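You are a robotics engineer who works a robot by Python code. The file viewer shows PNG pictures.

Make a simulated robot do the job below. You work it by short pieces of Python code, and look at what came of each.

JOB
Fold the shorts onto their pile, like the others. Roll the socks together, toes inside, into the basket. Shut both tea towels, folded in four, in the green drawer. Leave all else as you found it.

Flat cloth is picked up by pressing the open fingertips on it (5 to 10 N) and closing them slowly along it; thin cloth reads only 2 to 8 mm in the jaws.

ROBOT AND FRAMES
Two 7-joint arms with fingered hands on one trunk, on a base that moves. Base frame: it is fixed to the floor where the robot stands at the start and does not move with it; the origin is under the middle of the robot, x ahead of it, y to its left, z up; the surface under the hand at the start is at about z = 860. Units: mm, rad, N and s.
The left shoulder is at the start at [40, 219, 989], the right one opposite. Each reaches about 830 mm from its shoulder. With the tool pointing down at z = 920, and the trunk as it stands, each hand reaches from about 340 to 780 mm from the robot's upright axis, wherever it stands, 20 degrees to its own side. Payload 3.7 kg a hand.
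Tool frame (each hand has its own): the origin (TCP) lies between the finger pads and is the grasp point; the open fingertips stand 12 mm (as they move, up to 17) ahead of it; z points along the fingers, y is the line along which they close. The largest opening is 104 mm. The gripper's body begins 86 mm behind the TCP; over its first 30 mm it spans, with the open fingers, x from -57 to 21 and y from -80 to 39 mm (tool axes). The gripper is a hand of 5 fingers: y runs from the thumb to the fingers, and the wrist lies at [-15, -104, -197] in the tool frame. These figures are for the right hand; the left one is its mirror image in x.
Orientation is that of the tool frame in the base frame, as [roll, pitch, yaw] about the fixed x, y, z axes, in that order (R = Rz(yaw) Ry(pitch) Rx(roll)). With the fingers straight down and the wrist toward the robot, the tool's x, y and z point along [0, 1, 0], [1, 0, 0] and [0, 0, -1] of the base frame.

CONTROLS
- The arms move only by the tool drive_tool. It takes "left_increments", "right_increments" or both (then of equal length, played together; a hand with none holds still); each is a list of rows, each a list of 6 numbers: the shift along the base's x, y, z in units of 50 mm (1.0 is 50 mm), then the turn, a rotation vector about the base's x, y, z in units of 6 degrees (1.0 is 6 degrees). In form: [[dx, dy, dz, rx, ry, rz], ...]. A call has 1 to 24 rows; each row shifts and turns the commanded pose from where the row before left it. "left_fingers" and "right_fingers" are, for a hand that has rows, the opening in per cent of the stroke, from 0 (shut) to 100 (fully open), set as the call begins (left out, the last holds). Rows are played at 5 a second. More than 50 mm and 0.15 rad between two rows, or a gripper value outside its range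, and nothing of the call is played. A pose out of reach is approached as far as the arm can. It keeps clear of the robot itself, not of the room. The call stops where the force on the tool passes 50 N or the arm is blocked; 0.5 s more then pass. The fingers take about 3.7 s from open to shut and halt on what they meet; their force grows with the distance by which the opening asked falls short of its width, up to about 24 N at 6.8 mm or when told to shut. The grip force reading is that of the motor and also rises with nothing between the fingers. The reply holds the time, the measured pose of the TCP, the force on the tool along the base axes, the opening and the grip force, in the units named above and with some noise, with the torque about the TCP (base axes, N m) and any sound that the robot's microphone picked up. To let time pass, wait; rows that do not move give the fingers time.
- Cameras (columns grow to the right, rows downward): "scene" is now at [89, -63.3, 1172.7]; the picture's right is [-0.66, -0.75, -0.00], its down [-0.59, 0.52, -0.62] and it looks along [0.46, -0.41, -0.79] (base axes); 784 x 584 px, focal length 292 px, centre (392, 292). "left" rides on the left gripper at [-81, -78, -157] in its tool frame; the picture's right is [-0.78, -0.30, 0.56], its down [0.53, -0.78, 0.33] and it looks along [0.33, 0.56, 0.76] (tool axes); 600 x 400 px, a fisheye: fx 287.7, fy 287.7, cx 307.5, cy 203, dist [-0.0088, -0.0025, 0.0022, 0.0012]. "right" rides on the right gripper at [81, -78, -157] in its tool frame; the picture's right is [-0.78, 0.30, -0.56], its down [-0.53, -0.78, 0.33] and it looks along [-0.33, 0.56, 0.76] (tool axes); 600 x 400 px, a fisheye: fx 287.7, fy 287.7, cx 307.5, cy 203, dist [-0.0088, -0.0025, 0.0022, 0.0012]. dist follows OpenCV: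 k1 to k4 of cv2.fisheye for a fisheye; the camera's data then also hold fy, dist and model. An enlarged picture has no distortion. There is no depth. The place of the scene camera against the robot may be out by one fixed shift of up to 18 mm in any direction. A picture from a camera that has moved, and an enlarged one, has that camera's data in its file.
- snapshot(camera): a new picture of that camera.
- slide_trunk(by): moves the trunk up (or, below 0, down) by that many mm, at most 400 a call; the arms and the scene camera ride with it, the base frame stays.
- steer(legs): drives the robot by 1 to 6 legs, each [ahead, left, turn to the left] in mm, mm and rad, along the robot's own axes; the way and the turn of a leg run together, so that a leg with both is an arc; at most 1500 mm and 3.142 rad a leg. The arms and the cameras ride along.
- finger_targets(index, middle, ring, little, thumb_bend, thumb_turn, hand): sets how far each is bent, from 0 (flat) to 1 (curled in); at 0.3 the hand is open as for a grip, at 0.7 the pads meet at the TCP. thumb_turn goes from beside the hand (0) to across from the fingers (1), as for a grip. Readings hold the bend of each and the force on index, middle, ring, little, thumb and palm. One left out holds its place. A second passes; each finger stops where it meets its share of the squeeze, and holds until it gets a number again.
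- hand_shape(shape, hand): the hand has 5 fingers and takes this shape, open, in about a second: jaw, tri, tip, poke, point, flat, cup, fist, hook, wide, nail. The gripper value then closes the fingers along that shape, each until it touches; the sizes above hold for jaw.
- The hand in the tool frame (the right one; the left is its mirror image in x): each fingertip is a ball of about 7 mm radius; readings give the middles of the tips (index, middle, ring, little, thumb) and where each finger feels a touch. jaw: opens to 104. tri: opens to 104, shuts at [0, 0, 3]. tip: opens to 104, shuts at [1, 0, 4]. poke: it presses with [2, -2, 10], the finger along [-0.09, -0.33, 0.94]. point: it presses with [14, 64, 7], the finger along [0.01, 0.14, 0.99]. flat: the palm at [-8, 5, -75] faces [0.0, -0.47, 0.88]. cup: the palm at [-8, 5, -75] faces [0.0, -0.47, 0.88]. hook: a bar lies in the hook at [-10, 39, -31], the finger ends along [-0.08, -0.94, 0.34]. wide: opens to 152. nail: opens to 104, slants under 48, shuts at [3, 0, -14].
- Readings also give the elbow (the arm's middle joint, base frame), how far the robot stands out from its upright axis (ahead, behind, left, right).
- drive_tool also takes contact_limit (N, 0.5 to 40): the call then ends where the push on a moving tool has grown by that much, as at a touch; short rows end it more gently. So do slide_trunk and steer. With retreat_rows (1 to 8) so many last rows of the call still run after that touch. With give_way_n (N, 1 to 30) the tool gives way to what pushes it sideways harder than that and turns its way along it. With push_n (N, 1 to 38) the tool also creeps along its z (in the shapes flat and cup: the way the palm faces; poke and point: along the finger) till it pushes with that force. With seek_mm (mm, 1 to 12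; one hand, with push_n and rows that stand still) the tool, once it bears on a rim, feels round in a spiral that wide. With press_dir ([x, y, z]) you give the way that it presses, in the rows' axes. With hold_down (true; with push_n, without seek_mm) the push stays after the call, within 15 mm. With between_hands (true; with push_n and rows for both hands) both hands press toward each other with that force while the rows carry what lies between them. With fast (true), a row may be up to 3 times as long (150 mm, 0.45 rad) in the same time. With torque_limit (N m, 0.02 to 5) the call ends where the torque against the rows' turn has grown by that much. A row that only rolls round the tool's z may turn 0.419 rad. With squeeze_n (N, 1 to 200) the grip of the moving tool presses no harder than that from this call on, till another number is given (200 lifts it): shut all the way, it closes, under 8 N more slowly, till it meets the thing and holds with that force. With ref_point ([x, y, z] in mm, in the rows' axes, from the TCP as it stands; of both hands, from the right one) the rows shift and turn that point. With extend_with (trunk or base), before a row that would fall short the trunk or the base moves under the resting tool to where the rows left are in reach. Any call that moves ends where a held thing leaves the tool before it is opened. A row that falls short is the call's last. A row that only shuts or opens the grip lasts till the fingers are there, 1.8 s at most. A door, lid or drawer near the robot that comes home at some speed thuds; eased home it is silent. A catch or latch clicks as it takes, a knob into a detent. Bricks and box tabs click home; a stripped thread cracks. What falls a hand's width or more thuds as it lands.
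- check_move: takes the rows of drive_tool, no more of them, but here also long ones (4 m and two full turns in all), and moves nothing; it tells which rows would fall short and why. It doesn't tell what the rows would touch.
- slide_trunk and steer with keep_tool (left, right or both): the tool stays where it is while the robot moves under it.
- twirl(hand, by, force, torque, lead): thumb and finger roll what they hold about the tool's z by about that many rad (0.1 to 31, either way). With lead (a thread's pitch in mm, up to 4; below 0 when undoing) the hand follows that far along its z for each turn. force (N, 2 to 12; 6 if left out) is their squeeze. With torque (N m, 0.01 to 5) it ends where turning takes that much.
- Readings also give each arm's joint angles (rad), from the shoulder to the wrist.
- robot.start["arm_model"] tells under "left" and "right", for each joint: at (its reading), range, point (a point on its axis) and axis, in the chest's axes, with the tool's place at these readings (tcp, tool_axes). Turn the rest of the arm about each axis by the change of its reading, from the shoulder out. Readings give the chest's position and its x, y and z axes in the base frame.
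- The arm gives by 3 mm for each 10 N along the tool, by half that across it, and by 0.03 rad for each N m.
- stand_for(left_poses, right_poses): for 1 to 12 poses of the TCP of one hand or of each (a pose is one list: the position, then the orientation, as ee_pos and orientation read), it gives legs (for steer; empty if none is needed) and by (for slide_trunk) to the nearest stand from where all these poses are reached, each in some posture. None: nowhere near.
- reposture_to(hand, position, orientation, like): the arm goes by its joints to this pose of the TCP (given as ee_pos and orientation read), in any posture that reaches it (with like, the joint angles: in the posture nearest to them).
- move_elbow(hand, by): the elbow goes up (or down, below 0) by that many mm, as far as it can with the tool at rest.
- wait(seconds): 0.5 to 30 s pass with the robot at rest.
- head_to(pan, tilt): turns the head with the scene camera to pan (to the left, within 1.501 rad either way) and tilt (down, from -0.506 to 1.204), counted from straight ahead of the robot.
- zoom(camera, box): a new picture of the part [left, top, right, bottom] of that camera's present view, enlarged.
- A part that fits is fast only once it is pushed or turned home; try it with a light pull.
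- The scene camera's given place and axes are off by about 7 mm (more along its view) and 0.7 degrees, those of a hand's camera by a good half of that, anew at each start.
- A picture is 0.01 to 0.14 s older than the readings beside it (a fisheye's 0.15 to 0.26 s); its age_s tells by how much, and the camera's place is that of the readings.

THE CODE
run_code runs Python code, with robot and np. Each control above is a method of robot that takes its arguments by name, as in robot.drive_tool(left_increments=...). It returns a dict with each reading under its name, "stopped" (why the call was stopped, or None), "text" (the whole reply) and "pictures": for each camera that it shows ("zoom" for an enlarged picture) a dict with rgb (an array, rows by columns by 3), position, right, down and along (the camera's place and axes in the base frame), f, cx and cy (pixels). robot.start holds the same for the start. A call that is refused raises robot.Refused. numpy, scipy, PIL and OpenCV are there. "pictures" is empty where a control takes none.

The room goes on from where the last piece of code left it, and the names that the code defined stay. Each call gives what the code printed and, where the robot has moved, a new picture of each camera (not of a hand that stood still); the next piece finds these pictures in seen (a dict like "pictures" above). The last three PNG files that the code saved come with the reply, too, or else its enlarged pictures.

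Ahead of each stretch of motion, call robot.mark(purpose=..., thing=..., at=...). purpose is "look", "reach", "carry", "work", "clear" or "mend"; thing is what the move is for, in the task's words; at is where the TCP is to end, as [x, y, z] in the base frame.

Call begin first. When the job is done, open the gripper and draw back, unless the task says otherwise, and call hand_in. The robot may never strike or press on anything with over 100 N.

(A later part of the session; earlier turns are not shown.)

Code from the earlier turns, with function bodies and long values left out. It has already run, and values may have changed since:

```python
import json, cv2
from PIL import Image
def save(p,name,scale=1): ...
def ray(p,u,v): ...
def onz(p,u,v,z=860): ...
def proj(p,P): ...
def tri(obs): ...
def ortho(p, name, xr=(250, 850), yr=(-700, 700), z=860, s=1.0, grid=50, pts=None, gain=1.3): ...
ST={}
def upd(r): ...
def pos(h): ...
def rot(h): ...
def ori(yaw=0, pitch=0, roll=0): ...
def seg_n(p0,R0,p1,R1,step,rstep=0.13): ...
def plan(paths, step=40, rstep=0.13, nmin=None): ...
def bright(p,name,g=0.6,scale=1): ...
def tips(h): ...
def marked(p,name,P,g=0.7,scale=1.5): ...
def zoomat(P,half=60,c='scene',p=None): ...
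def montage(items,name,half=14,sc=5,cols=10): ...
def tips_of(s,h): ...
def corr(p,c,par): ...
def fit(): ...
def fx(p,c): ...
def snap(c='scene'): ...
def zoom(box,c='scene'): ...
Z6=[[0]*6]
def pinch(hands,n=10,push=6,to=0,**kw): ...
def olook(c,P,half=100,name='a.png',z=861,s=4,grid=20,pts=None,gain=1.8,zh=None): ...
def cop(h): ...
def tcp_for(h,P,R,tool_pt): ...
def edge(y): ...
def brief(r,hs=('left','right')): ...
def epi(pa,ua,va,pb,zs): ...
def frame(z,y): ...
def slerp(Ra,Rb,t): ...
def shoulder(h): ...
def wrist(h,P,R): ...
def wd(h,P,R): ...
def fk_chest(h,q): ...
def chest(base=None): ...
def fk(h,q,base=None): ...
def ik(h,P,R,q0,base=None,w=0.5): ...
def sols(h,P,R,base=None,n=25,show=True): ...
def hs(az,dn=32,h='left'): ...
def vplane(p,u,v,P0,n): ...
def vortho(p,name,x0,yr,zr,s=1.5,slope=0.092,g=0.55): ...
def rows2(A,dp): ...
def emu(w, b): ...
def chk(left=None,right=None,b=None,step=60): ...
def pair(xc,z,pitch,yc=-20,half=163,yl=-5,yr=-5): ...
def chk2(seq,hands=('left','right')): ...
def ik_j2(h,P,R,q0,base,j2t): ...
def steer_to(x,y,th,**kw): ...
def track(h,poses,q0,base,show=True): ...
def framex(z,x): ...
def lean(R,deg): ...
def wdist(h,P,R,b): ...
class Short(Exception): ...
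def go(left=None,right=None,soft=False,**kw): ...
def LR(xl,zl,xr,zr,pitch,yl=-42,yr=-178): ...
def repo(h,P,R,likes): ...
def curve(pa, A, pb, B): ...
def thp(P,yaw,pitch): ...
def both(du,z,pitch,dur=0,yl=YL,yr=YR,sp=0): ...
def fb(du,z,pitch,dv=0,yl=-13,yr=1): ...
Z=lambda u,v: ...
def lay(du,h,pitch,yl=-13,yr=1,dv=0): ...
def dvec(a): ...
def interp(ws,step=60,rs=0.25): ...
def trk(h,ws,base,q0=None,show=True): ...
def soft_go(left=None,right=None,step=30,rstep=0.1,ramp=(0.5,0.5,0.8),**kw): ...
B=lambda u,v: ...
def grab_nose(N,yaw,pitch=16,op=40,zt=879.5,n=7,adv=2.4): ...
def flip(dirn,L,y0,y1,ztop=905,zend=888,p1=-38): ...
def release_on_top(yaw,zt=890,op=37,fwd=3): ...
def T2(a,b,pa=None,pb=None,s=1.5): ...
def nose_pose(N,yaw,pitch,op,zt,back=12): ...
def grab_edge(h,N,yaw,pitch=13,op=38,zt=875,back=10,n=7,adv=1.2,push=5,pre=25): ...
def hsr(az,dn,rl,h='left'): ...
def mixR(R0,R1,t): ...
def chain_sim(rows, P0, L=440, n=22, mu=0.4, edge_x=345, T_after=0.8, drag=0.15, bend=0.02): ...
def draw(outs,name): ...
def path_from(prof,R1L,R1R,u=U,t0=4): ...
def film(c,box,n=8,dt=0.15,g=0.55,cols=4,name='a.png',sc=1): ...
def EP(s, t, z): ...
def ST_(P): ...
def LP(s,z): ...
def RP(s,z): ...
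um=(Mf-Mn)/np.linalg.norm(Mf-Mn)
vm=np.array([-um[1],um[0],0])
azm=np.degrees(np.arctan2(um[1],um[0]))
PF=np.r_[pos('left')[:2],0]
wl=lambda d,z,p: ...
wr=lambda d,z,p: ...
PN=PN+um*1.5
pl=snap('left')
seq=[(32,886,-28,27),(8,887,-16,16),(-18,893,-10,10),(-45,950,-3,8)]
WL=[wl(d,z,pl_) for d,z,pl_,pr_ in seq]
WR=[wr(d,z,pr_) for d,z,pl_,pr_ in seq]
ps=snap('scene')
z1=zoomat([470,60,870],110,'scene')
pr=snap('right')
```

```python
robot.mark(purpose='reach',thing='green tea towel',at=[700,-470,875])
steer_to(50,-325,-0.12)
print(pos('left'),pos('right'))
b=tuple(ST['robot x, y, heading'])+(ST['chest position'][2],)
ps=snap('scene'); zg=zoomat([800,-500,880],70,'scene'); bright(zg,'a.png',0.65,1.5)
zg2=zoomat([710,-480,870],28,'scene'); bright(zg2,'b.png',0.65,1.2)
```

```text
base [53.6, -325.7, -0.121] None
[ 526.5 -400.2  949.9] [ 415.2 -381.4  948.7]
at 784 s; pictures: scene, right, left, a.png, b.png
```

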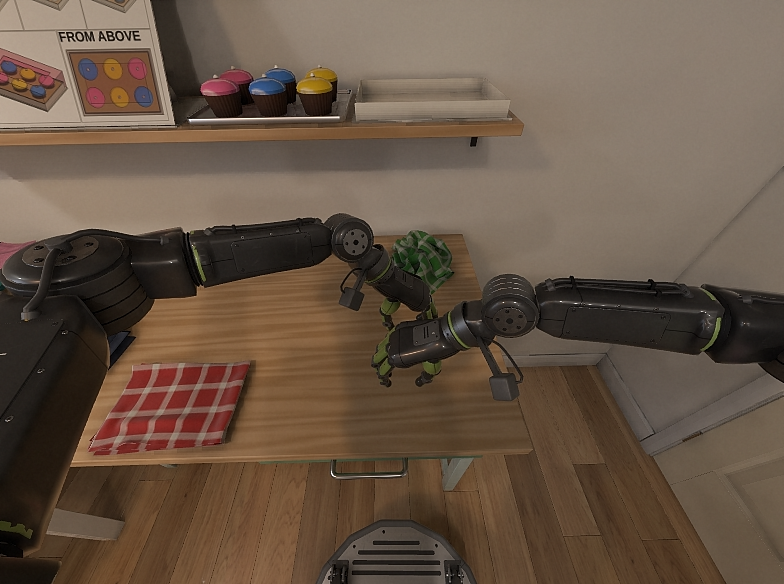

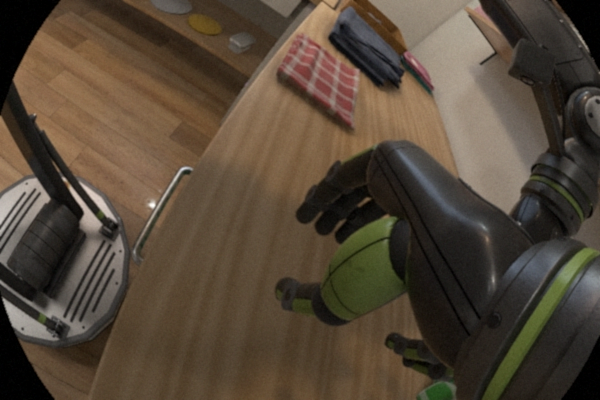

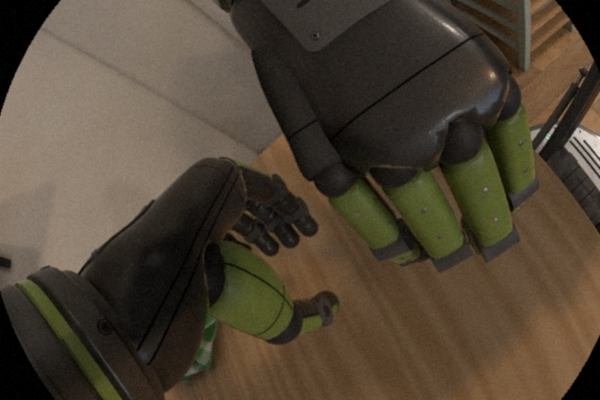

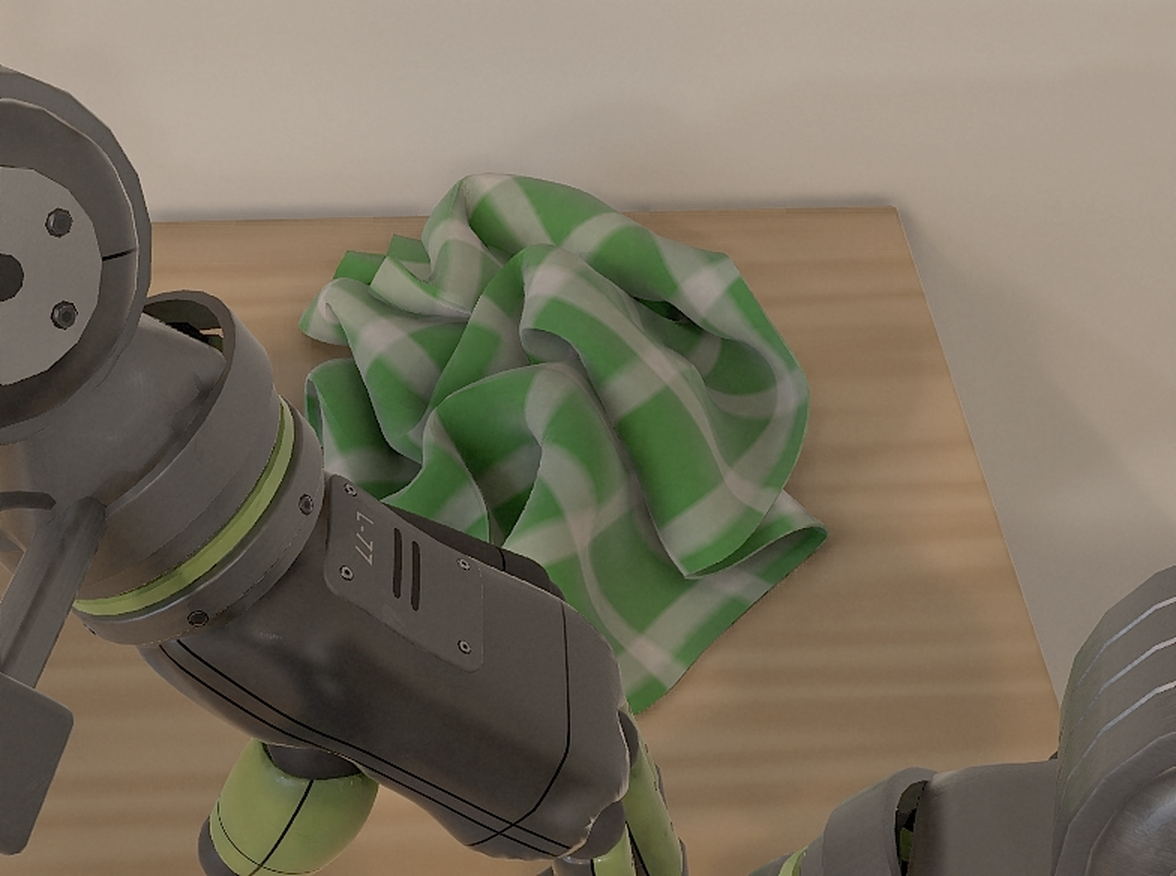

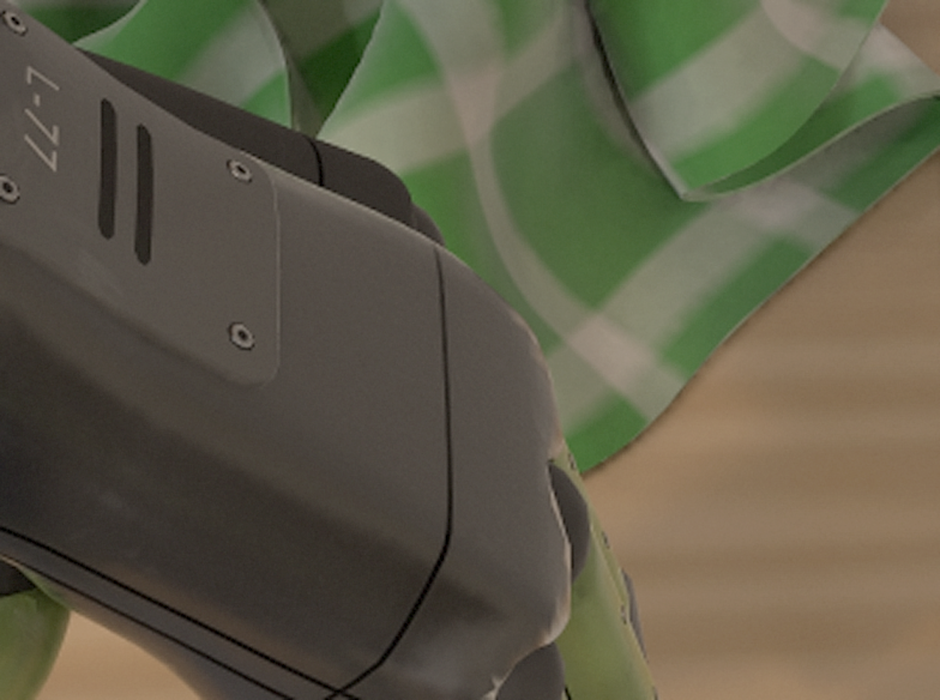

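```python
WL=[((580,-415,955),ori(-65,10)),((640,-445,940),ori(-35,22))]
WR=[((425,-500,975),ori(62,15)),((450,-620,985),ori(42,25))]
trk('left',[(pos('left'),rot('left'))]+WL+[((705,-475,876),ori(-35,22))],b); trk('right',[(pos('right'),rot('right'))]+WR,b)
go(left=WL,right=WR,step=30,rstep=0.14,lf=36,rf=46)
ps=snap('scene'); pl=snap('left'); pr=snap('right')
z2=zoomat([705,-480,870],60,'left'); bright(z2,'a.png',0.55,1.5)
z3=zoomat([705,-480,870],45,'right'); bright(z3,'b.png',0.55,1.5)
z1=zoomat([705,-480,870],28,'scene'); bright(z1,'c.png',0.65,1.2)
```

```text
l [ 526. -400.  950.] [ 1.35  0.38 -1.44  1.46  1.69 -1.1  -0.62] err 0 marg 0.78 elb [ 425.  -47. 1148.]
l [ 580 -415  955] [ 1.12  0.44 -1.2   1.58  1.15 -0.92  0.02] err 0 marg 0.81 elb [ 401.  -27. 1091.]
l [ 640 -445  940] [ 0.97  0.29 -1.15  1.54  0.34 -0.91  0.76] err 0 marg 0.69 elb [ 386.  -71. 1044.]
l [ 705 -475  876] [ 1.04  0.09 -1.26  1.    0.39 -0.57  0.71] err 0 marg 0.49 elb [ 396. -134. 1056.]
r [ 415. -381.  949.] [ 1.19  0.74 -1.41  2.03  1.55 -0.86 -0.39] err 0 marg 0.48 elb [ 272. -772. 1125.]
r [ 425 -500  975] [ 0.82  1.13 -0.96  2.16  1.58 -0.79 -0.4 ] err 0 marg 0.35 elb [ 150. -838. 1119.]
r [ 450 -620  985] [ 0.03  1.3  -0.19  2.08  1.8  -0.57 -0.61] err 0 marg 0.36 elb [  52. -851. 1127.]
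t 786.7 stopped: None
  left [639.9, -444.6, 940.3] y [ 0.76 -0.53  0.37] z [ 0.31 -0.21 -0.93] F [0.3, -0.2, 0.3] w 38.5 gf 0.1 ff [0.0, 0.1, 0.1, 0.0, 0.1, 0.0] elb [417.9, -56.0, 1129.2]
  right [450.4, -618.0, 985.4] y [0.67 0.61 0.42] z [ 0.31  0.28 -0.91] F [0.5, 0.8, 0.5] w 47.1 gf 0.2 ff [0.1, 0.0, 0.0, 0.0, 0.0, 0.1] elb [70.0, -864.0, 1205.1]
  >> stops so far: 4, the hardest at 55 N
at 787 s; pictures: scene, right, left, a.png, b.png, c.png
```

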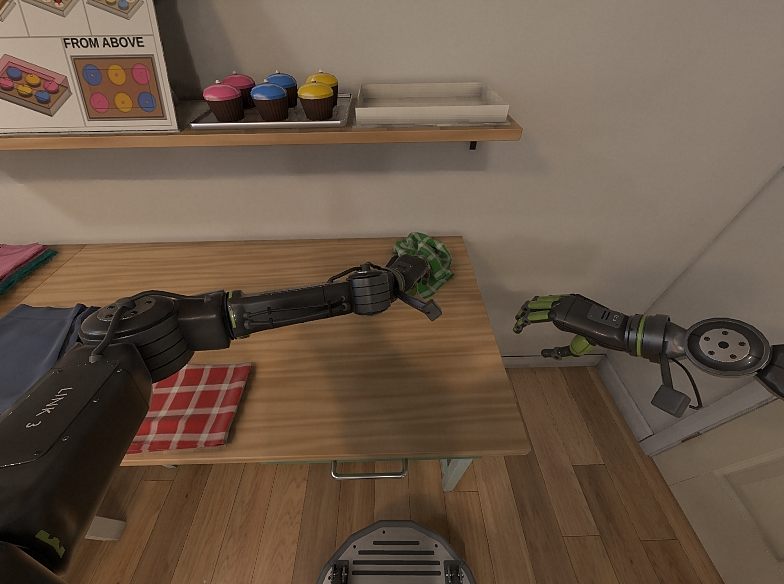

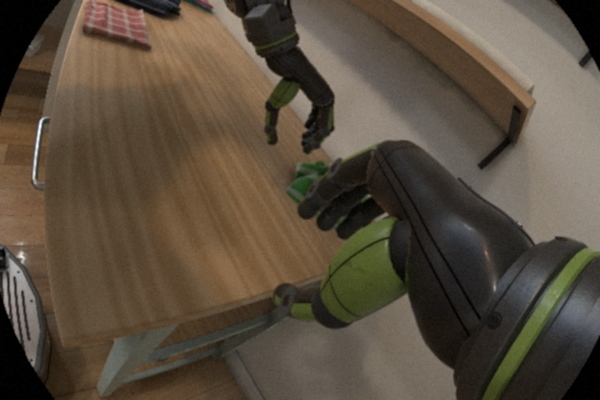

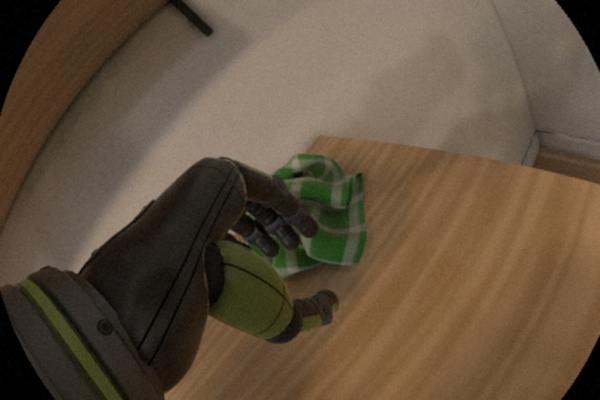

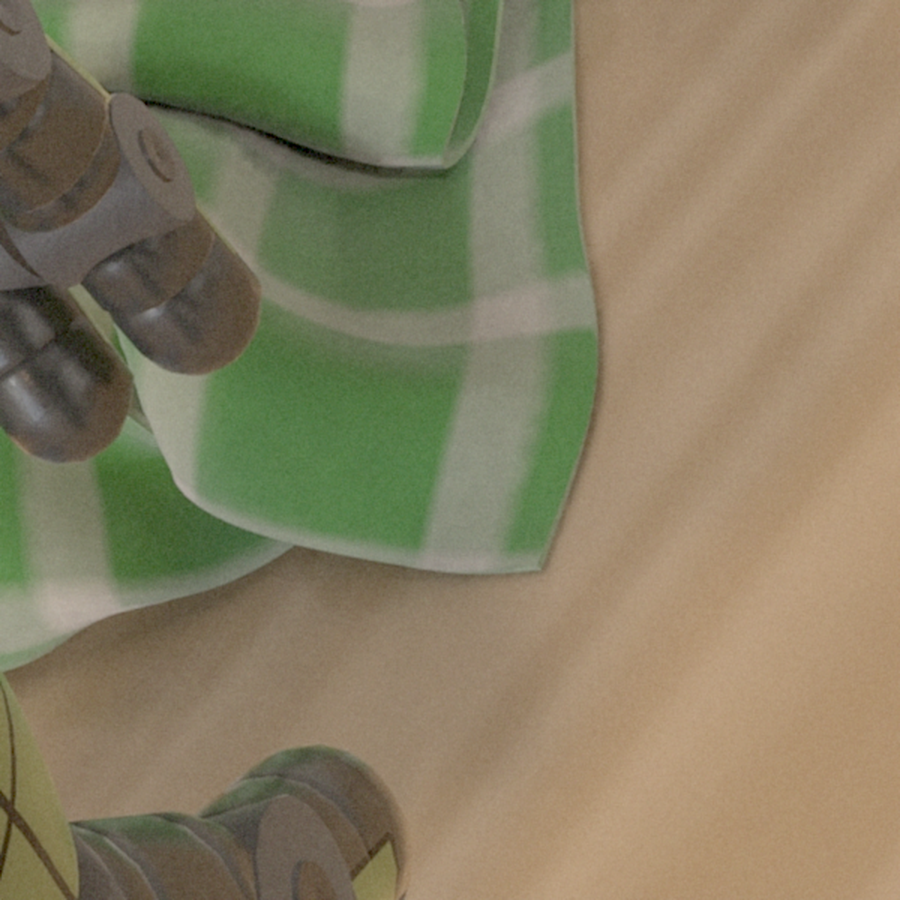

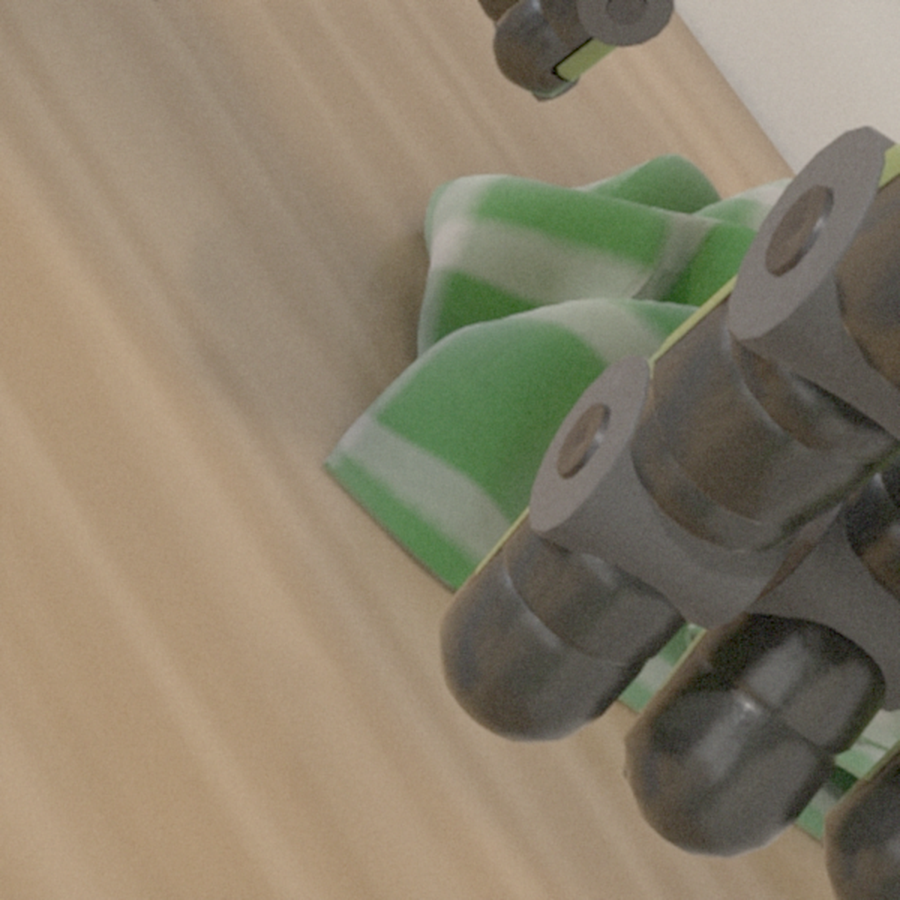

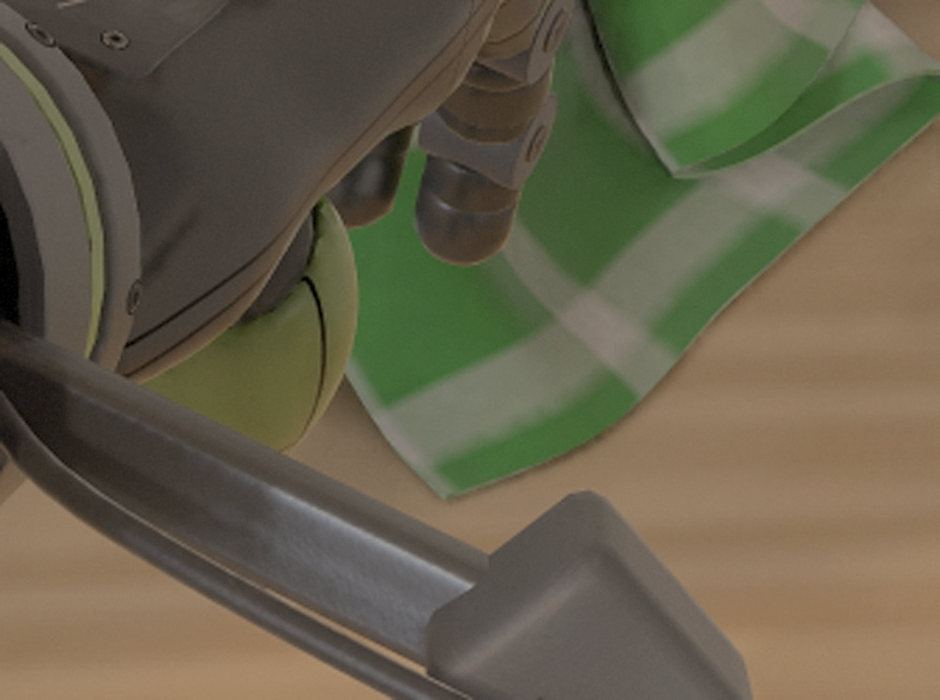

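```python
print('tip',tri([(z2,542/1.5,571/1.5),(z3,327/1.5,466/1.5)]),tri([(z2,542/1.5,571/1.5),(z1,447/1.2,497/1.2)]))
print('s1a',tri([(z2,505/1.5,570/1.5),(z3,341/1.5,450/1.5)]),'s1b',tri([(z2,422/1.5,567/1.5),(z3,367/1.5,412/1.5)]))
print('s2a',tri([(z2,195/1.5,500/1.5),(z3,520/1.5,312/1.5)]))
print('cross',tri([(z2,510/1.5,313/1.5),(z1,600/1.2,325/1.2)]), 'edge',tri([(z2,595/1.5,330/1.5),(z1,640/1.2,397/1.2)]))
print('lower',onz(z2,290/1.5,548/1.5,860),onz(z2,100/1.5,620/1.5,860))
ortho([pl,z2],'a.png',xr=(650,790),yr=(-560,-420),z=862,s=6,grid=20,gain=1.9)
```

```text
tip (array([ 683.8, -472.4,  858.9]), array([1.3, 1.3])) (array([ 683.3, -472.3,  859. ]), array([1.1, 1.1]))
s1a (array([ 688.7, -470. ,  859.9]), array([1.5, 1.5])) s1b (array([ 699. , -464. ,  862.8]), array([1.4, 1.4]))
s2a (array([ 734.4, -454.6,  878.2]), array([4.6, 4.6]))
cross (array([ 725.5, -506.2,  851.6]), array([0.4, 0.4])) edge (array([ 717.1, -511.8,  842.7]), array([0.5, 0.5]))
lower [ 725.57165501 -455.68948986  860.        ] [ 753.15252104 -429.54540618  860.        ]
at 787 s; pictures: a.png
```

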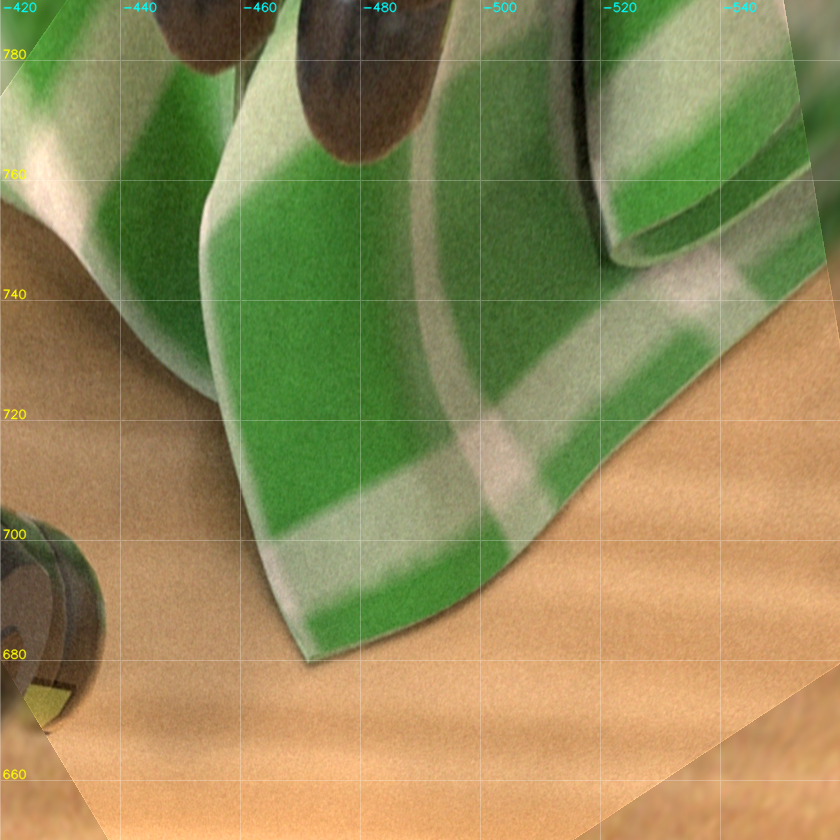

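```python
ps=snap('scene'); pl=snap('left'); pr=snap('right')
bright(ps,'s.png',0.7,1.3); bright(pl,'l.png',0.6,1.5); bright(pr,'r.png',0.6,1.5)
```

```text
at 787 s; pictures: s.png, l.png, r.png
```

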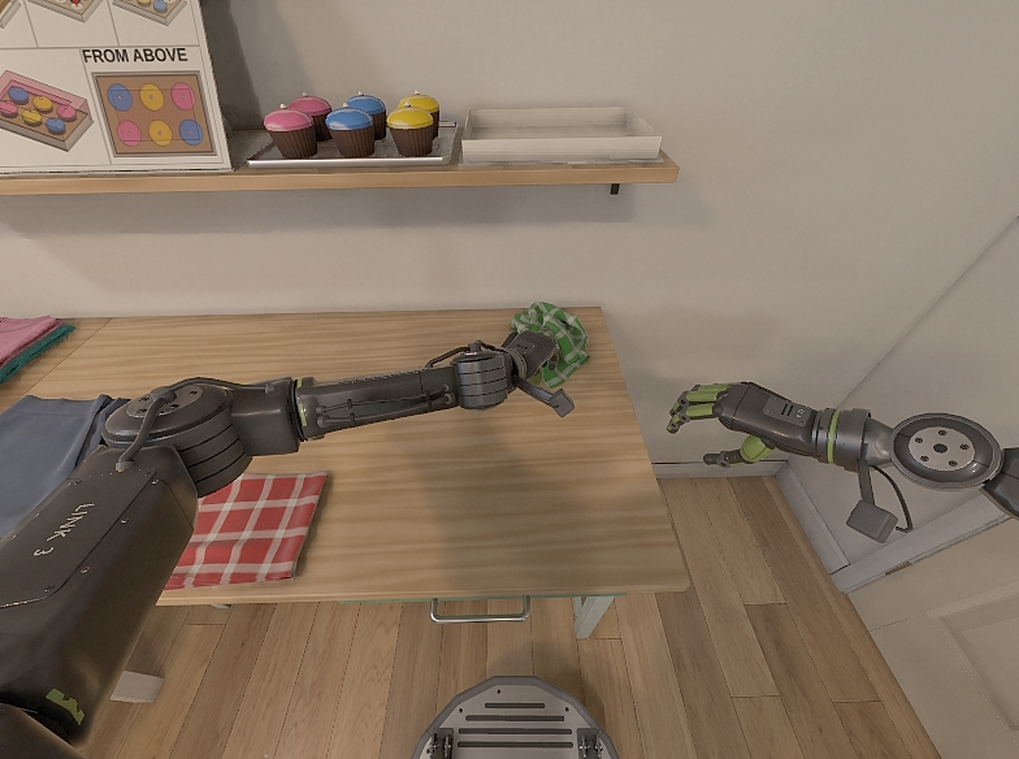

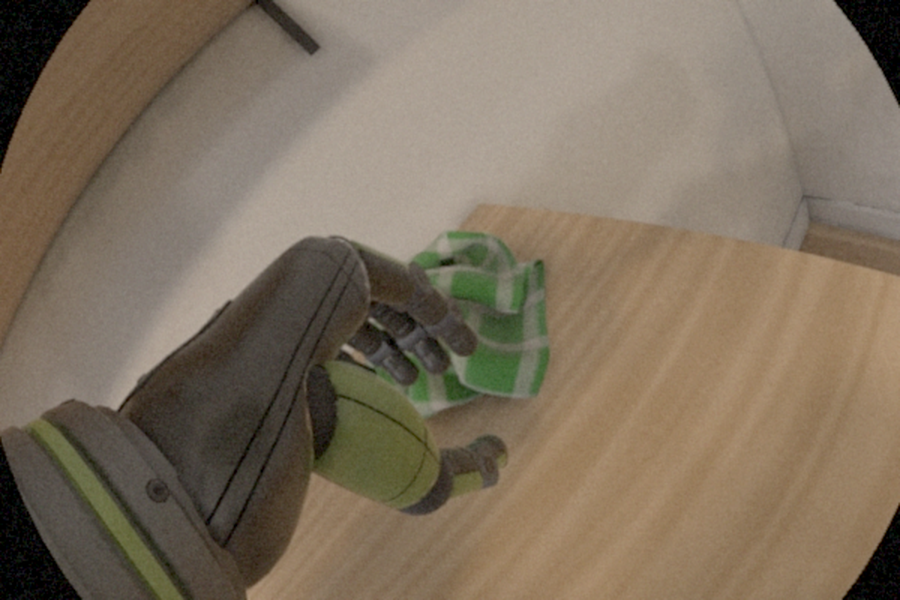

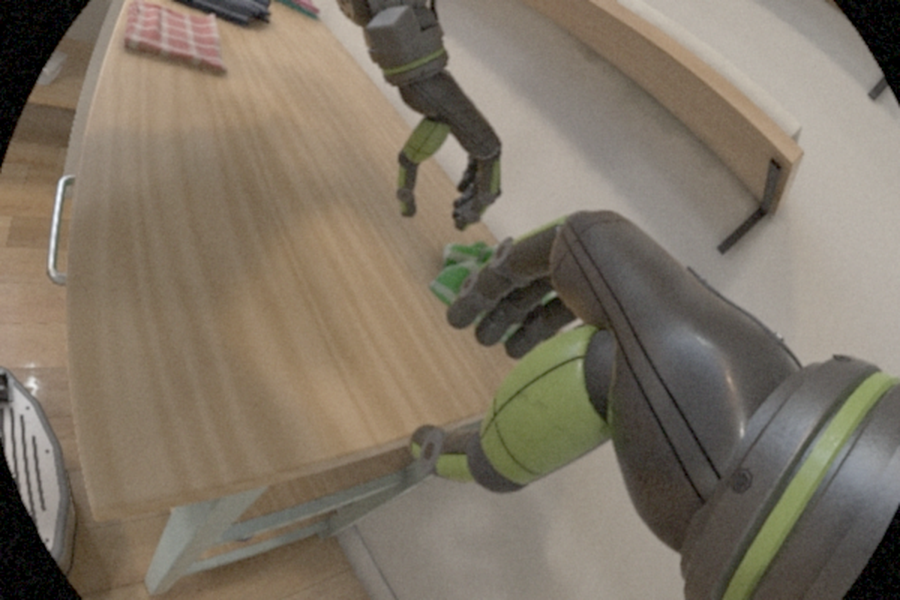

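```python
z1=zoom([250,140,410,300],'left')
im=(255*(z1['rgb']/255.)**0.6).astype(np.uint8).copy()
for P in [(682,-472,859),(690,-495,859),(712,-520,859),(699,-464,863),(734,-455,878),(724,-456,859),(745,-522,865)]:
    u,v=proj(z1,P)[0]; cv2.circle(im,(int(u),int(v)),4,(255,0,0),1); cv2.putText(im,str(P[:2]),(int(u)+5,int(v)),0,0.35,(255,255,0),1)
Image.fromarray(im).save('a.png')
ortho([pl,z1],'b.png',xr=(640,860),yr=(-600,-400),z=860,s=3.5,grid=20,gain=1.6)
z2=zoomat((730,-490,865),40,'scene',ps); bright(z2,'c.png',0.6)
```

```text
at 787 s; pictures: a.png, b.png, c.png
```

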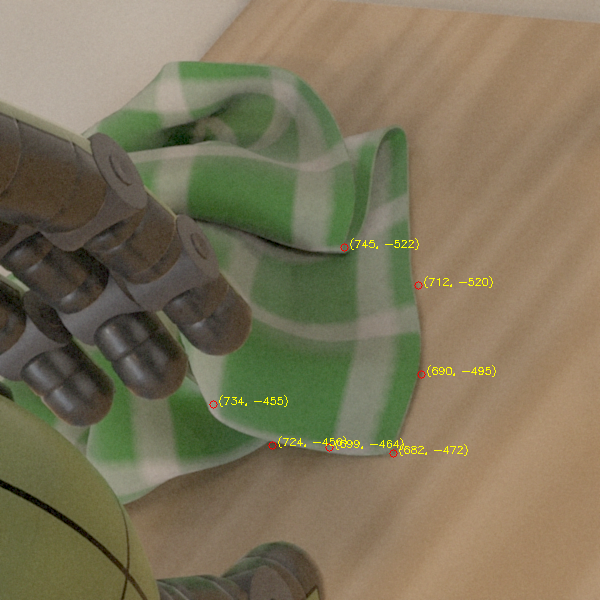

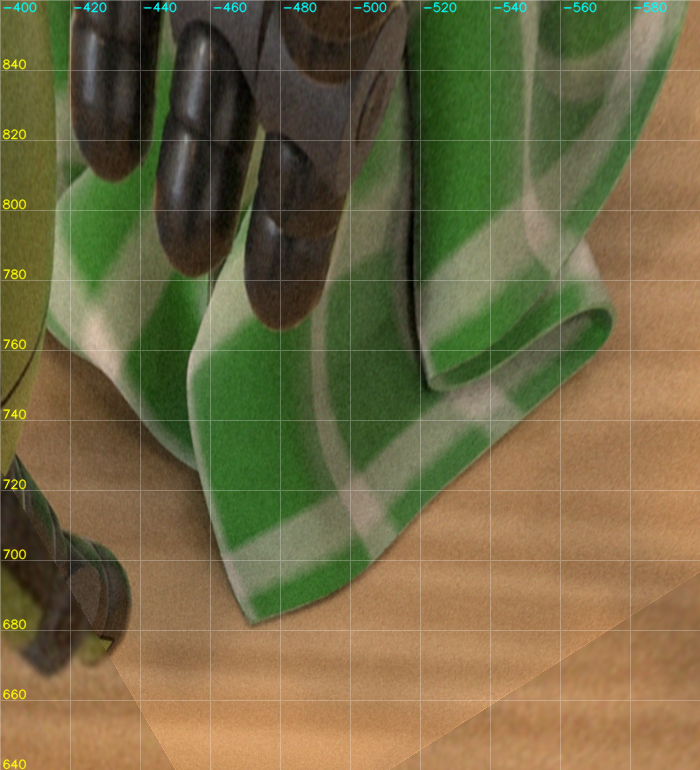

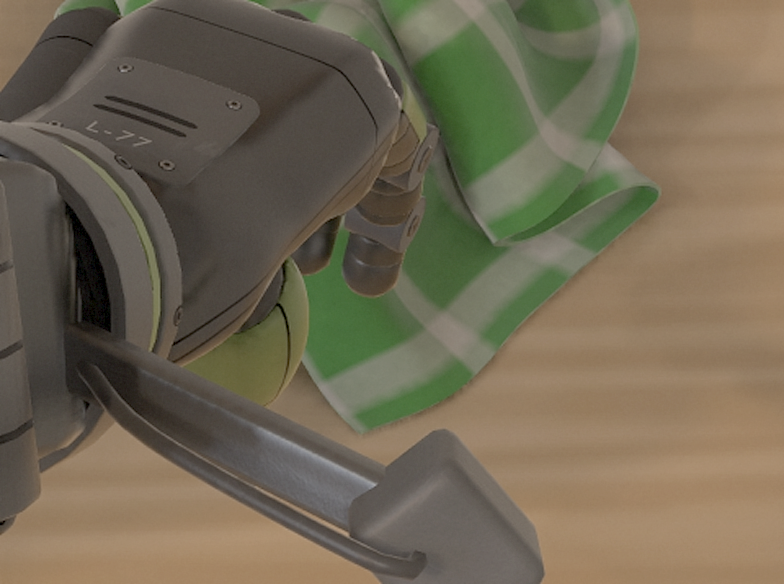

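```python
b=tuple(ST['robot x, y, heading'])+(ST['chest position'][2],)
N=np.array([691,-469.,0])
for pt in (6,9,12):
    P,R=nose_pose(N,-38,pt,34,874,13); print(P.round(),wd('left',P,R))
    trk('left',[(pos('left'),rot('left')),(P+[0,0,25],R),(P,R),(P+dvec(-38)*8-[0,0,4],R)],b)
    chk(left=[(P+[0,0,25],R),(P,R),(P+dvec(-38)*8-[0,0,4],R)])
P,R=nose_pose(N,-38,9,34,874,13)
trk('left',[(pos('left'),rot('left')),(P,R),((670,-470,1000),ori(-32,22)),((620,-440,1180),ori(-18,36)),((560,-400,1355),ori(0,42))],b)
```

```text
[ 700. -476.  874.] 585
l [ 640. -445.  940.] [ 1.12  0.33 -1.39  1.53  0.36 -0.84  0.98] err 0 marg 0.73 elb [ 406.  -60. 1090.]
l [ 700. -476.  899.] [ 1.22 -0.02 -1.31  0.77  0.92 -0.77  0.32] err 0 marg 0.38 elb [ 413. -173. 1114.]
l [ 700. -476.  874.] [ 1.19 -0.05 -1.33  0.71  0.92 -0.71  0.3 ] err 0 marg 0.35 elb [ 408. -181. 1105.]
l [ 706. -481.  870.] [ 1.2  -0.1  -1.33  0.59  0.97 -0.68  0.23] err 0 marg 0.3 elb [ 405. -197. 1109.]
None every row is in reach
[ 700. -476.  874.] 577
l [ 640. -445.  940.] [ 1.12  0.33 -1.39  1.53  0.36 -0.84  0.98] err 0 marg 0.73 elb [ 406.  -60. 1090.]
l [ 700. -476.  899.] [ 1.19  0.02 -1.31  0.85  0.85 -0.73  0.39] err 0 marg 0.42 elb [ 413. -161. 1106.]
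l [ 700. -476.  874.] [ 1.16 -0.01 -1.32  0.78  0.84 -0.68  0.36] err 0 marg 0.39 elb [ 407. -168. 1097.]
l [ 706. -481.  870.] [ 1.17 -0.05 -1.32  0.69  0.89 -0.64  0.31] err 0 marg 0.35 elb [ 406. -182. 1100.]
None every row is in reach
[ 700. -476.  874.] 571
l [ 640. -445.  940.] [ 1.12  0.33 -1.39  1.53  0.36 -0.84  0.98] err 0 marg 0.73 elb [ 406.  -60. 1090.]
l [ 700. -476.  899.] [ 1.17  0.05 -1.31  0.91  0.77 -0.7   0.45] err 0 marg 0.45 elb [ 411. -150. 1099.]
l [ 700. -476.  874.] [ 1.13  0.03 -1.32  0.85  0.76 -0.64  0.43] err 0 marg 0.43 elb [ 406. -157. 1089.]
l [ 706. -481.  870.] [ 1.14 -0.01 -1.32  0.76  0.8  -0.61  0.38] err 0 marg 0.39 elb [ 405. -170. 1091.]
None every row is in reach
l [ 640. -445.  940.] [ 1.12  0.33 -1.39  1.53  0.36 -0.84  0.98] err 0 marg 0.73 elb [ 406.  -60. 1090.]
l [ 700. -476.  874.] [ 1.16 -0.01 -1.32  0.78  0.84 -0.68  0.36] err 0 marg 0.39 elb [ 407. -168. 1096.]
l [ 670 -470 1000] [ 1.19  0.21 -1.26  1.4   0.45 -0.94  0.86] err 0 marg 0.5 elb [ 417.  -99. 1108.]
l [ 620 -440 1180] [ 1.58  0.29 -1.39  1.81  0.39 -1.4   1.33] err 0 marg 0.61 elb [ 436.  -75. 1225.]
l [ 560 -400 1355] [ 2.33  0.21 -1.66  1.77  0.94 -1.62  1.64] err 0 marg 0.39 elb [ 353.  -92. 1434.]
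at 787 s; pictures: scene
```

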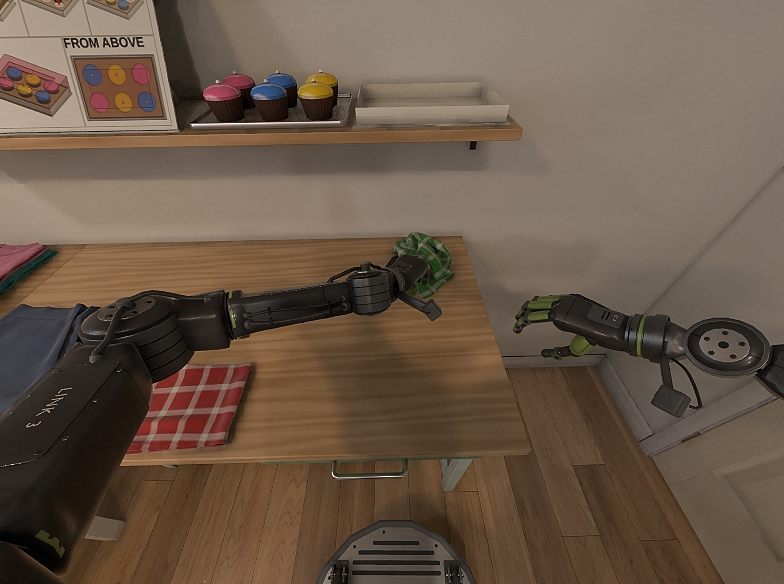

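```python
P,R=nose_pose(N,-38,7,34,875,13); d=dvec(-38)
robot.mark(purpose='reach',thing='green tea towel corner',at=P.tolist())
go(left=[(P+[-10,6,28],mixR(rot('left'),R,0.8)),(P,R)],lf=34,step=20,quiet=True)
r=upd(robot.drive_tool(left_increments=Z6*4,push_n=5,press_dir=[0,0,-1])); brief(r,('left',)); print(tips('left').round())
z1=zoom([220,150,400,330],'left'); bright(z1,'a.png',0.55)
z2=zoomat((705,-480,865),36,'scene'); bright(z2,'b.png',0.55)
z3=zoomat((705,-480,865),50,'right'); bright(z3,'c.png',0.55)
```

```text
t 790.0 stopped: None
  left [700.6, -475.3, 872.7] y [ 0.78 -0.61  0.13] z [ 0.1  -0.08 -0.99] F [-0.1, 0.5, 5.3] w 34.5 gf 0.1 ff [0.0, 0.0, 0.1, 0.0, 5.3, 0.0] elb [420.0, -170.9, 1136.1]
  >> left_mean force: [0.12, 0.29, 2.59]
  >> left_touch: [-, -, -, -, [-3.0, -28.0, 12.6]]
  >> right_mean force: [-0.03, 0.6, 0.59]
  >> stops so far: 4, the hardest at 55 N
[[ 716. -496.  872.]
 [ 727. -482.  872.]
 [ 738. -470.  876.]
 [ 747. -457.  888.]
 [ 682. -460.  866.]]
at 790 s; pictures: scene, left, a.png, b.png, c.png
```

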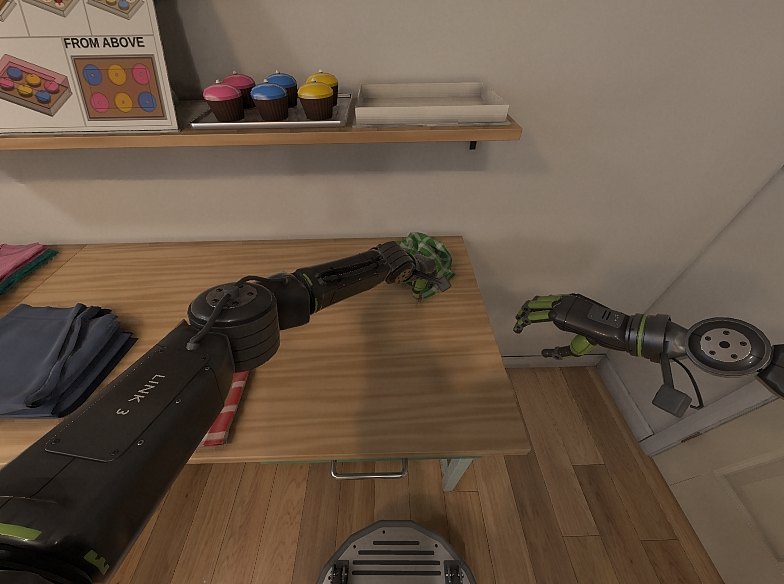

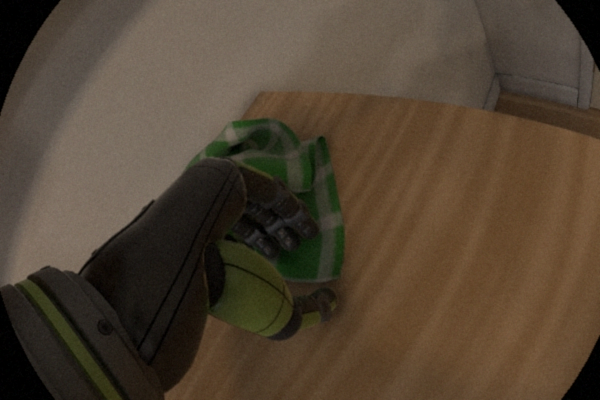

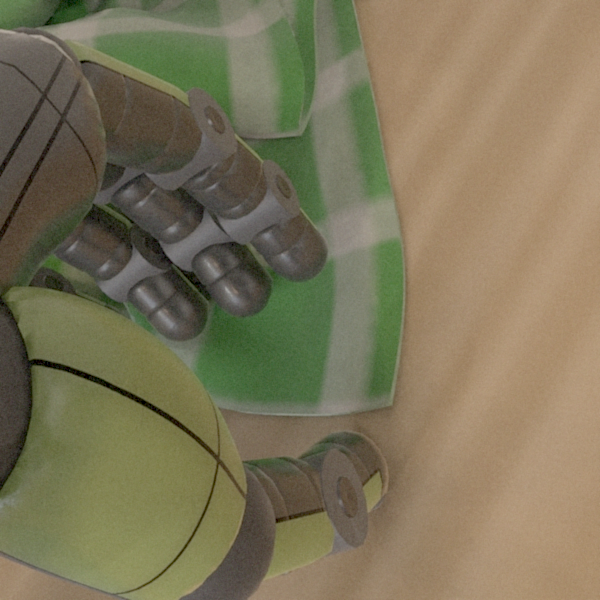

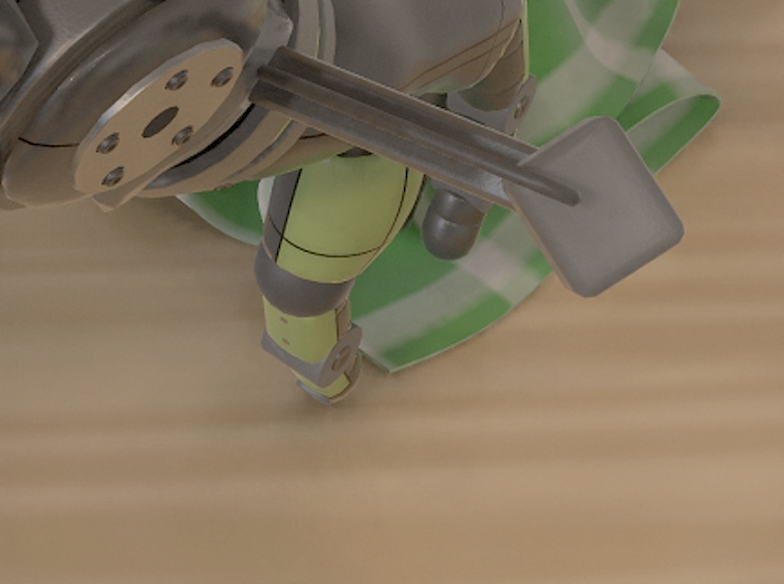

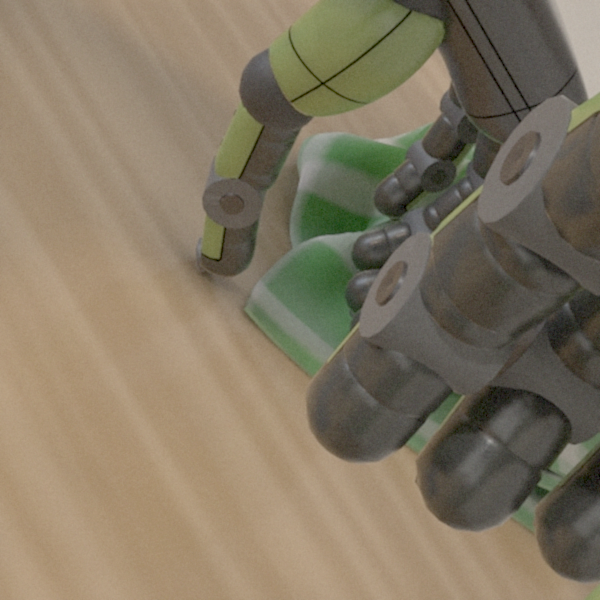

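```python
robot.mark(purpose='work',thing='pinch green tea towel corner',at=(pos('left')+d*5).tolist())
rows=[list(d*0.8/50+[0,0,-0.3/50])+[0,0,0]]*6+Z6*4
r=upd(robot.drive_tool(left_increments=rows,left_fingers=0,push_n=5,press_dir=[0,0,-1])); brief(r,('left',)); print(ST['left_fingertips'])
z1=zoom([220,170,380,330],'left'); bright(z1,'a.png',0.55)
z2=zoomat((705,-480,865),36,'scene'); bright(z2,'b.png',0.55)
z3=zoomat((705,-480,865),50,'right'); bright(z3,'c.png',0.55)
```

```text
t 793.2 stopped: None
  left [704.5, -478.2, 869.3] y [ 0.78 -0.61  0.13] z [ 0.1  -0.08 -0.99] F [0.4, 1.0, 4.6] w 0.0 gf 24.0 ff [0.0, 0.0, 0.0, 0.0, 0.0, 0.0] elb [417.0, -178.9, 1133.1]
  >> left_mean force: [0.23, 0.91, 4.33]
  >> right_mean force: [0.02, 0.53, 0.7]
  >> stops so far: 4, the hardest at 55 N
[[-7.0, 3.2, 4.4], [10.8, -1.2, 2.7], [27.0, 0.0, -0.4], [43.3, 2.6, -13.0], [1.8, -0.3, 3.1]]
at 794 s; pictures: scene, left, a.png, b.png, c.png
```

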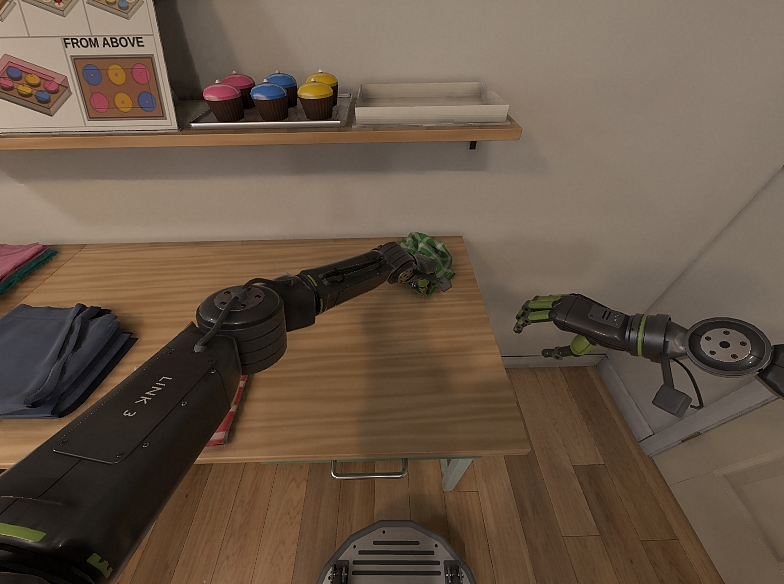

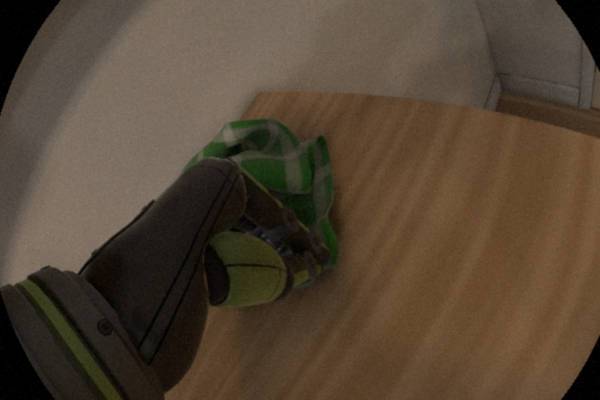

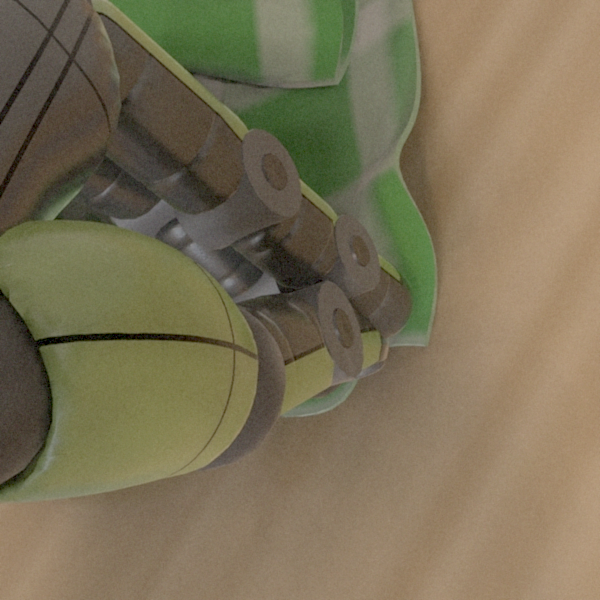

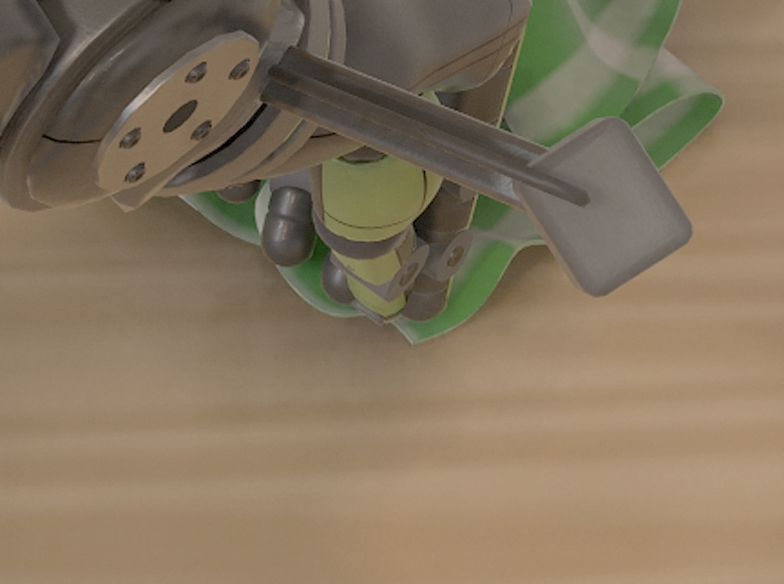

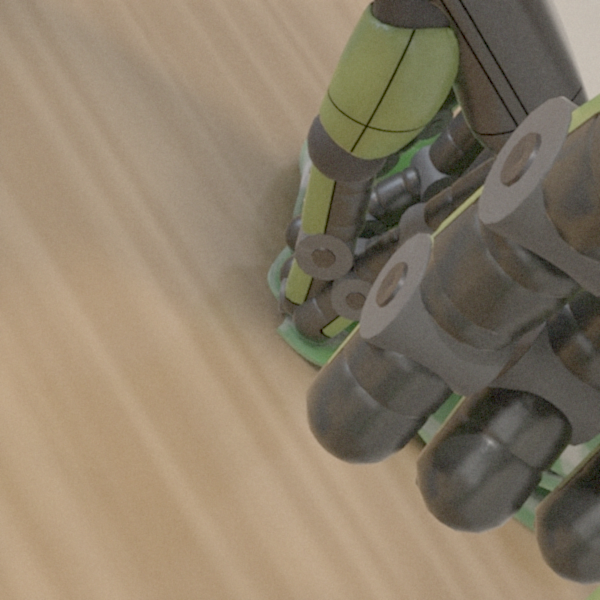

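```python
P1=pos('left')+[0,0,22]-d*6
robot.mark(purpose='mend',thing='green tea towel corner',at=P1.tolist())
rows=[list((P1-pos('left'))/50/2)+[0,0,0]]*2
r=upd(robot.drive_tool(left_increments=rows)); brief(r,('left',))
z1=zoom([220,150,400,330],'left'); bright(z1,'a.png',0.55)
z2=zoomat((705,-480,865),36,'scene'); bright(z2,'b.png',0.55)
z3=zoomat((705,-480,865),50,'right'); bright(z3,'c.png',0.55)
```

```text
t 794.4 stopped: None
  left [699.1, -474.1, 887.9] y [ 0.78 -0.61  0.13] z [ 0.1  -0.08 -0.99] F [0.2, -0.1, -0.4] w 0.0 gf 23.4 ff [0.1, 0.0, 0.1, 0.1, 0.0, 0.1] elb [423.1, -161.9, 1145.0]
  >> stops so far: 4, the hardest at 55 N
at 795 s; pictures: scene, left, a.png, b.png, c.png
```

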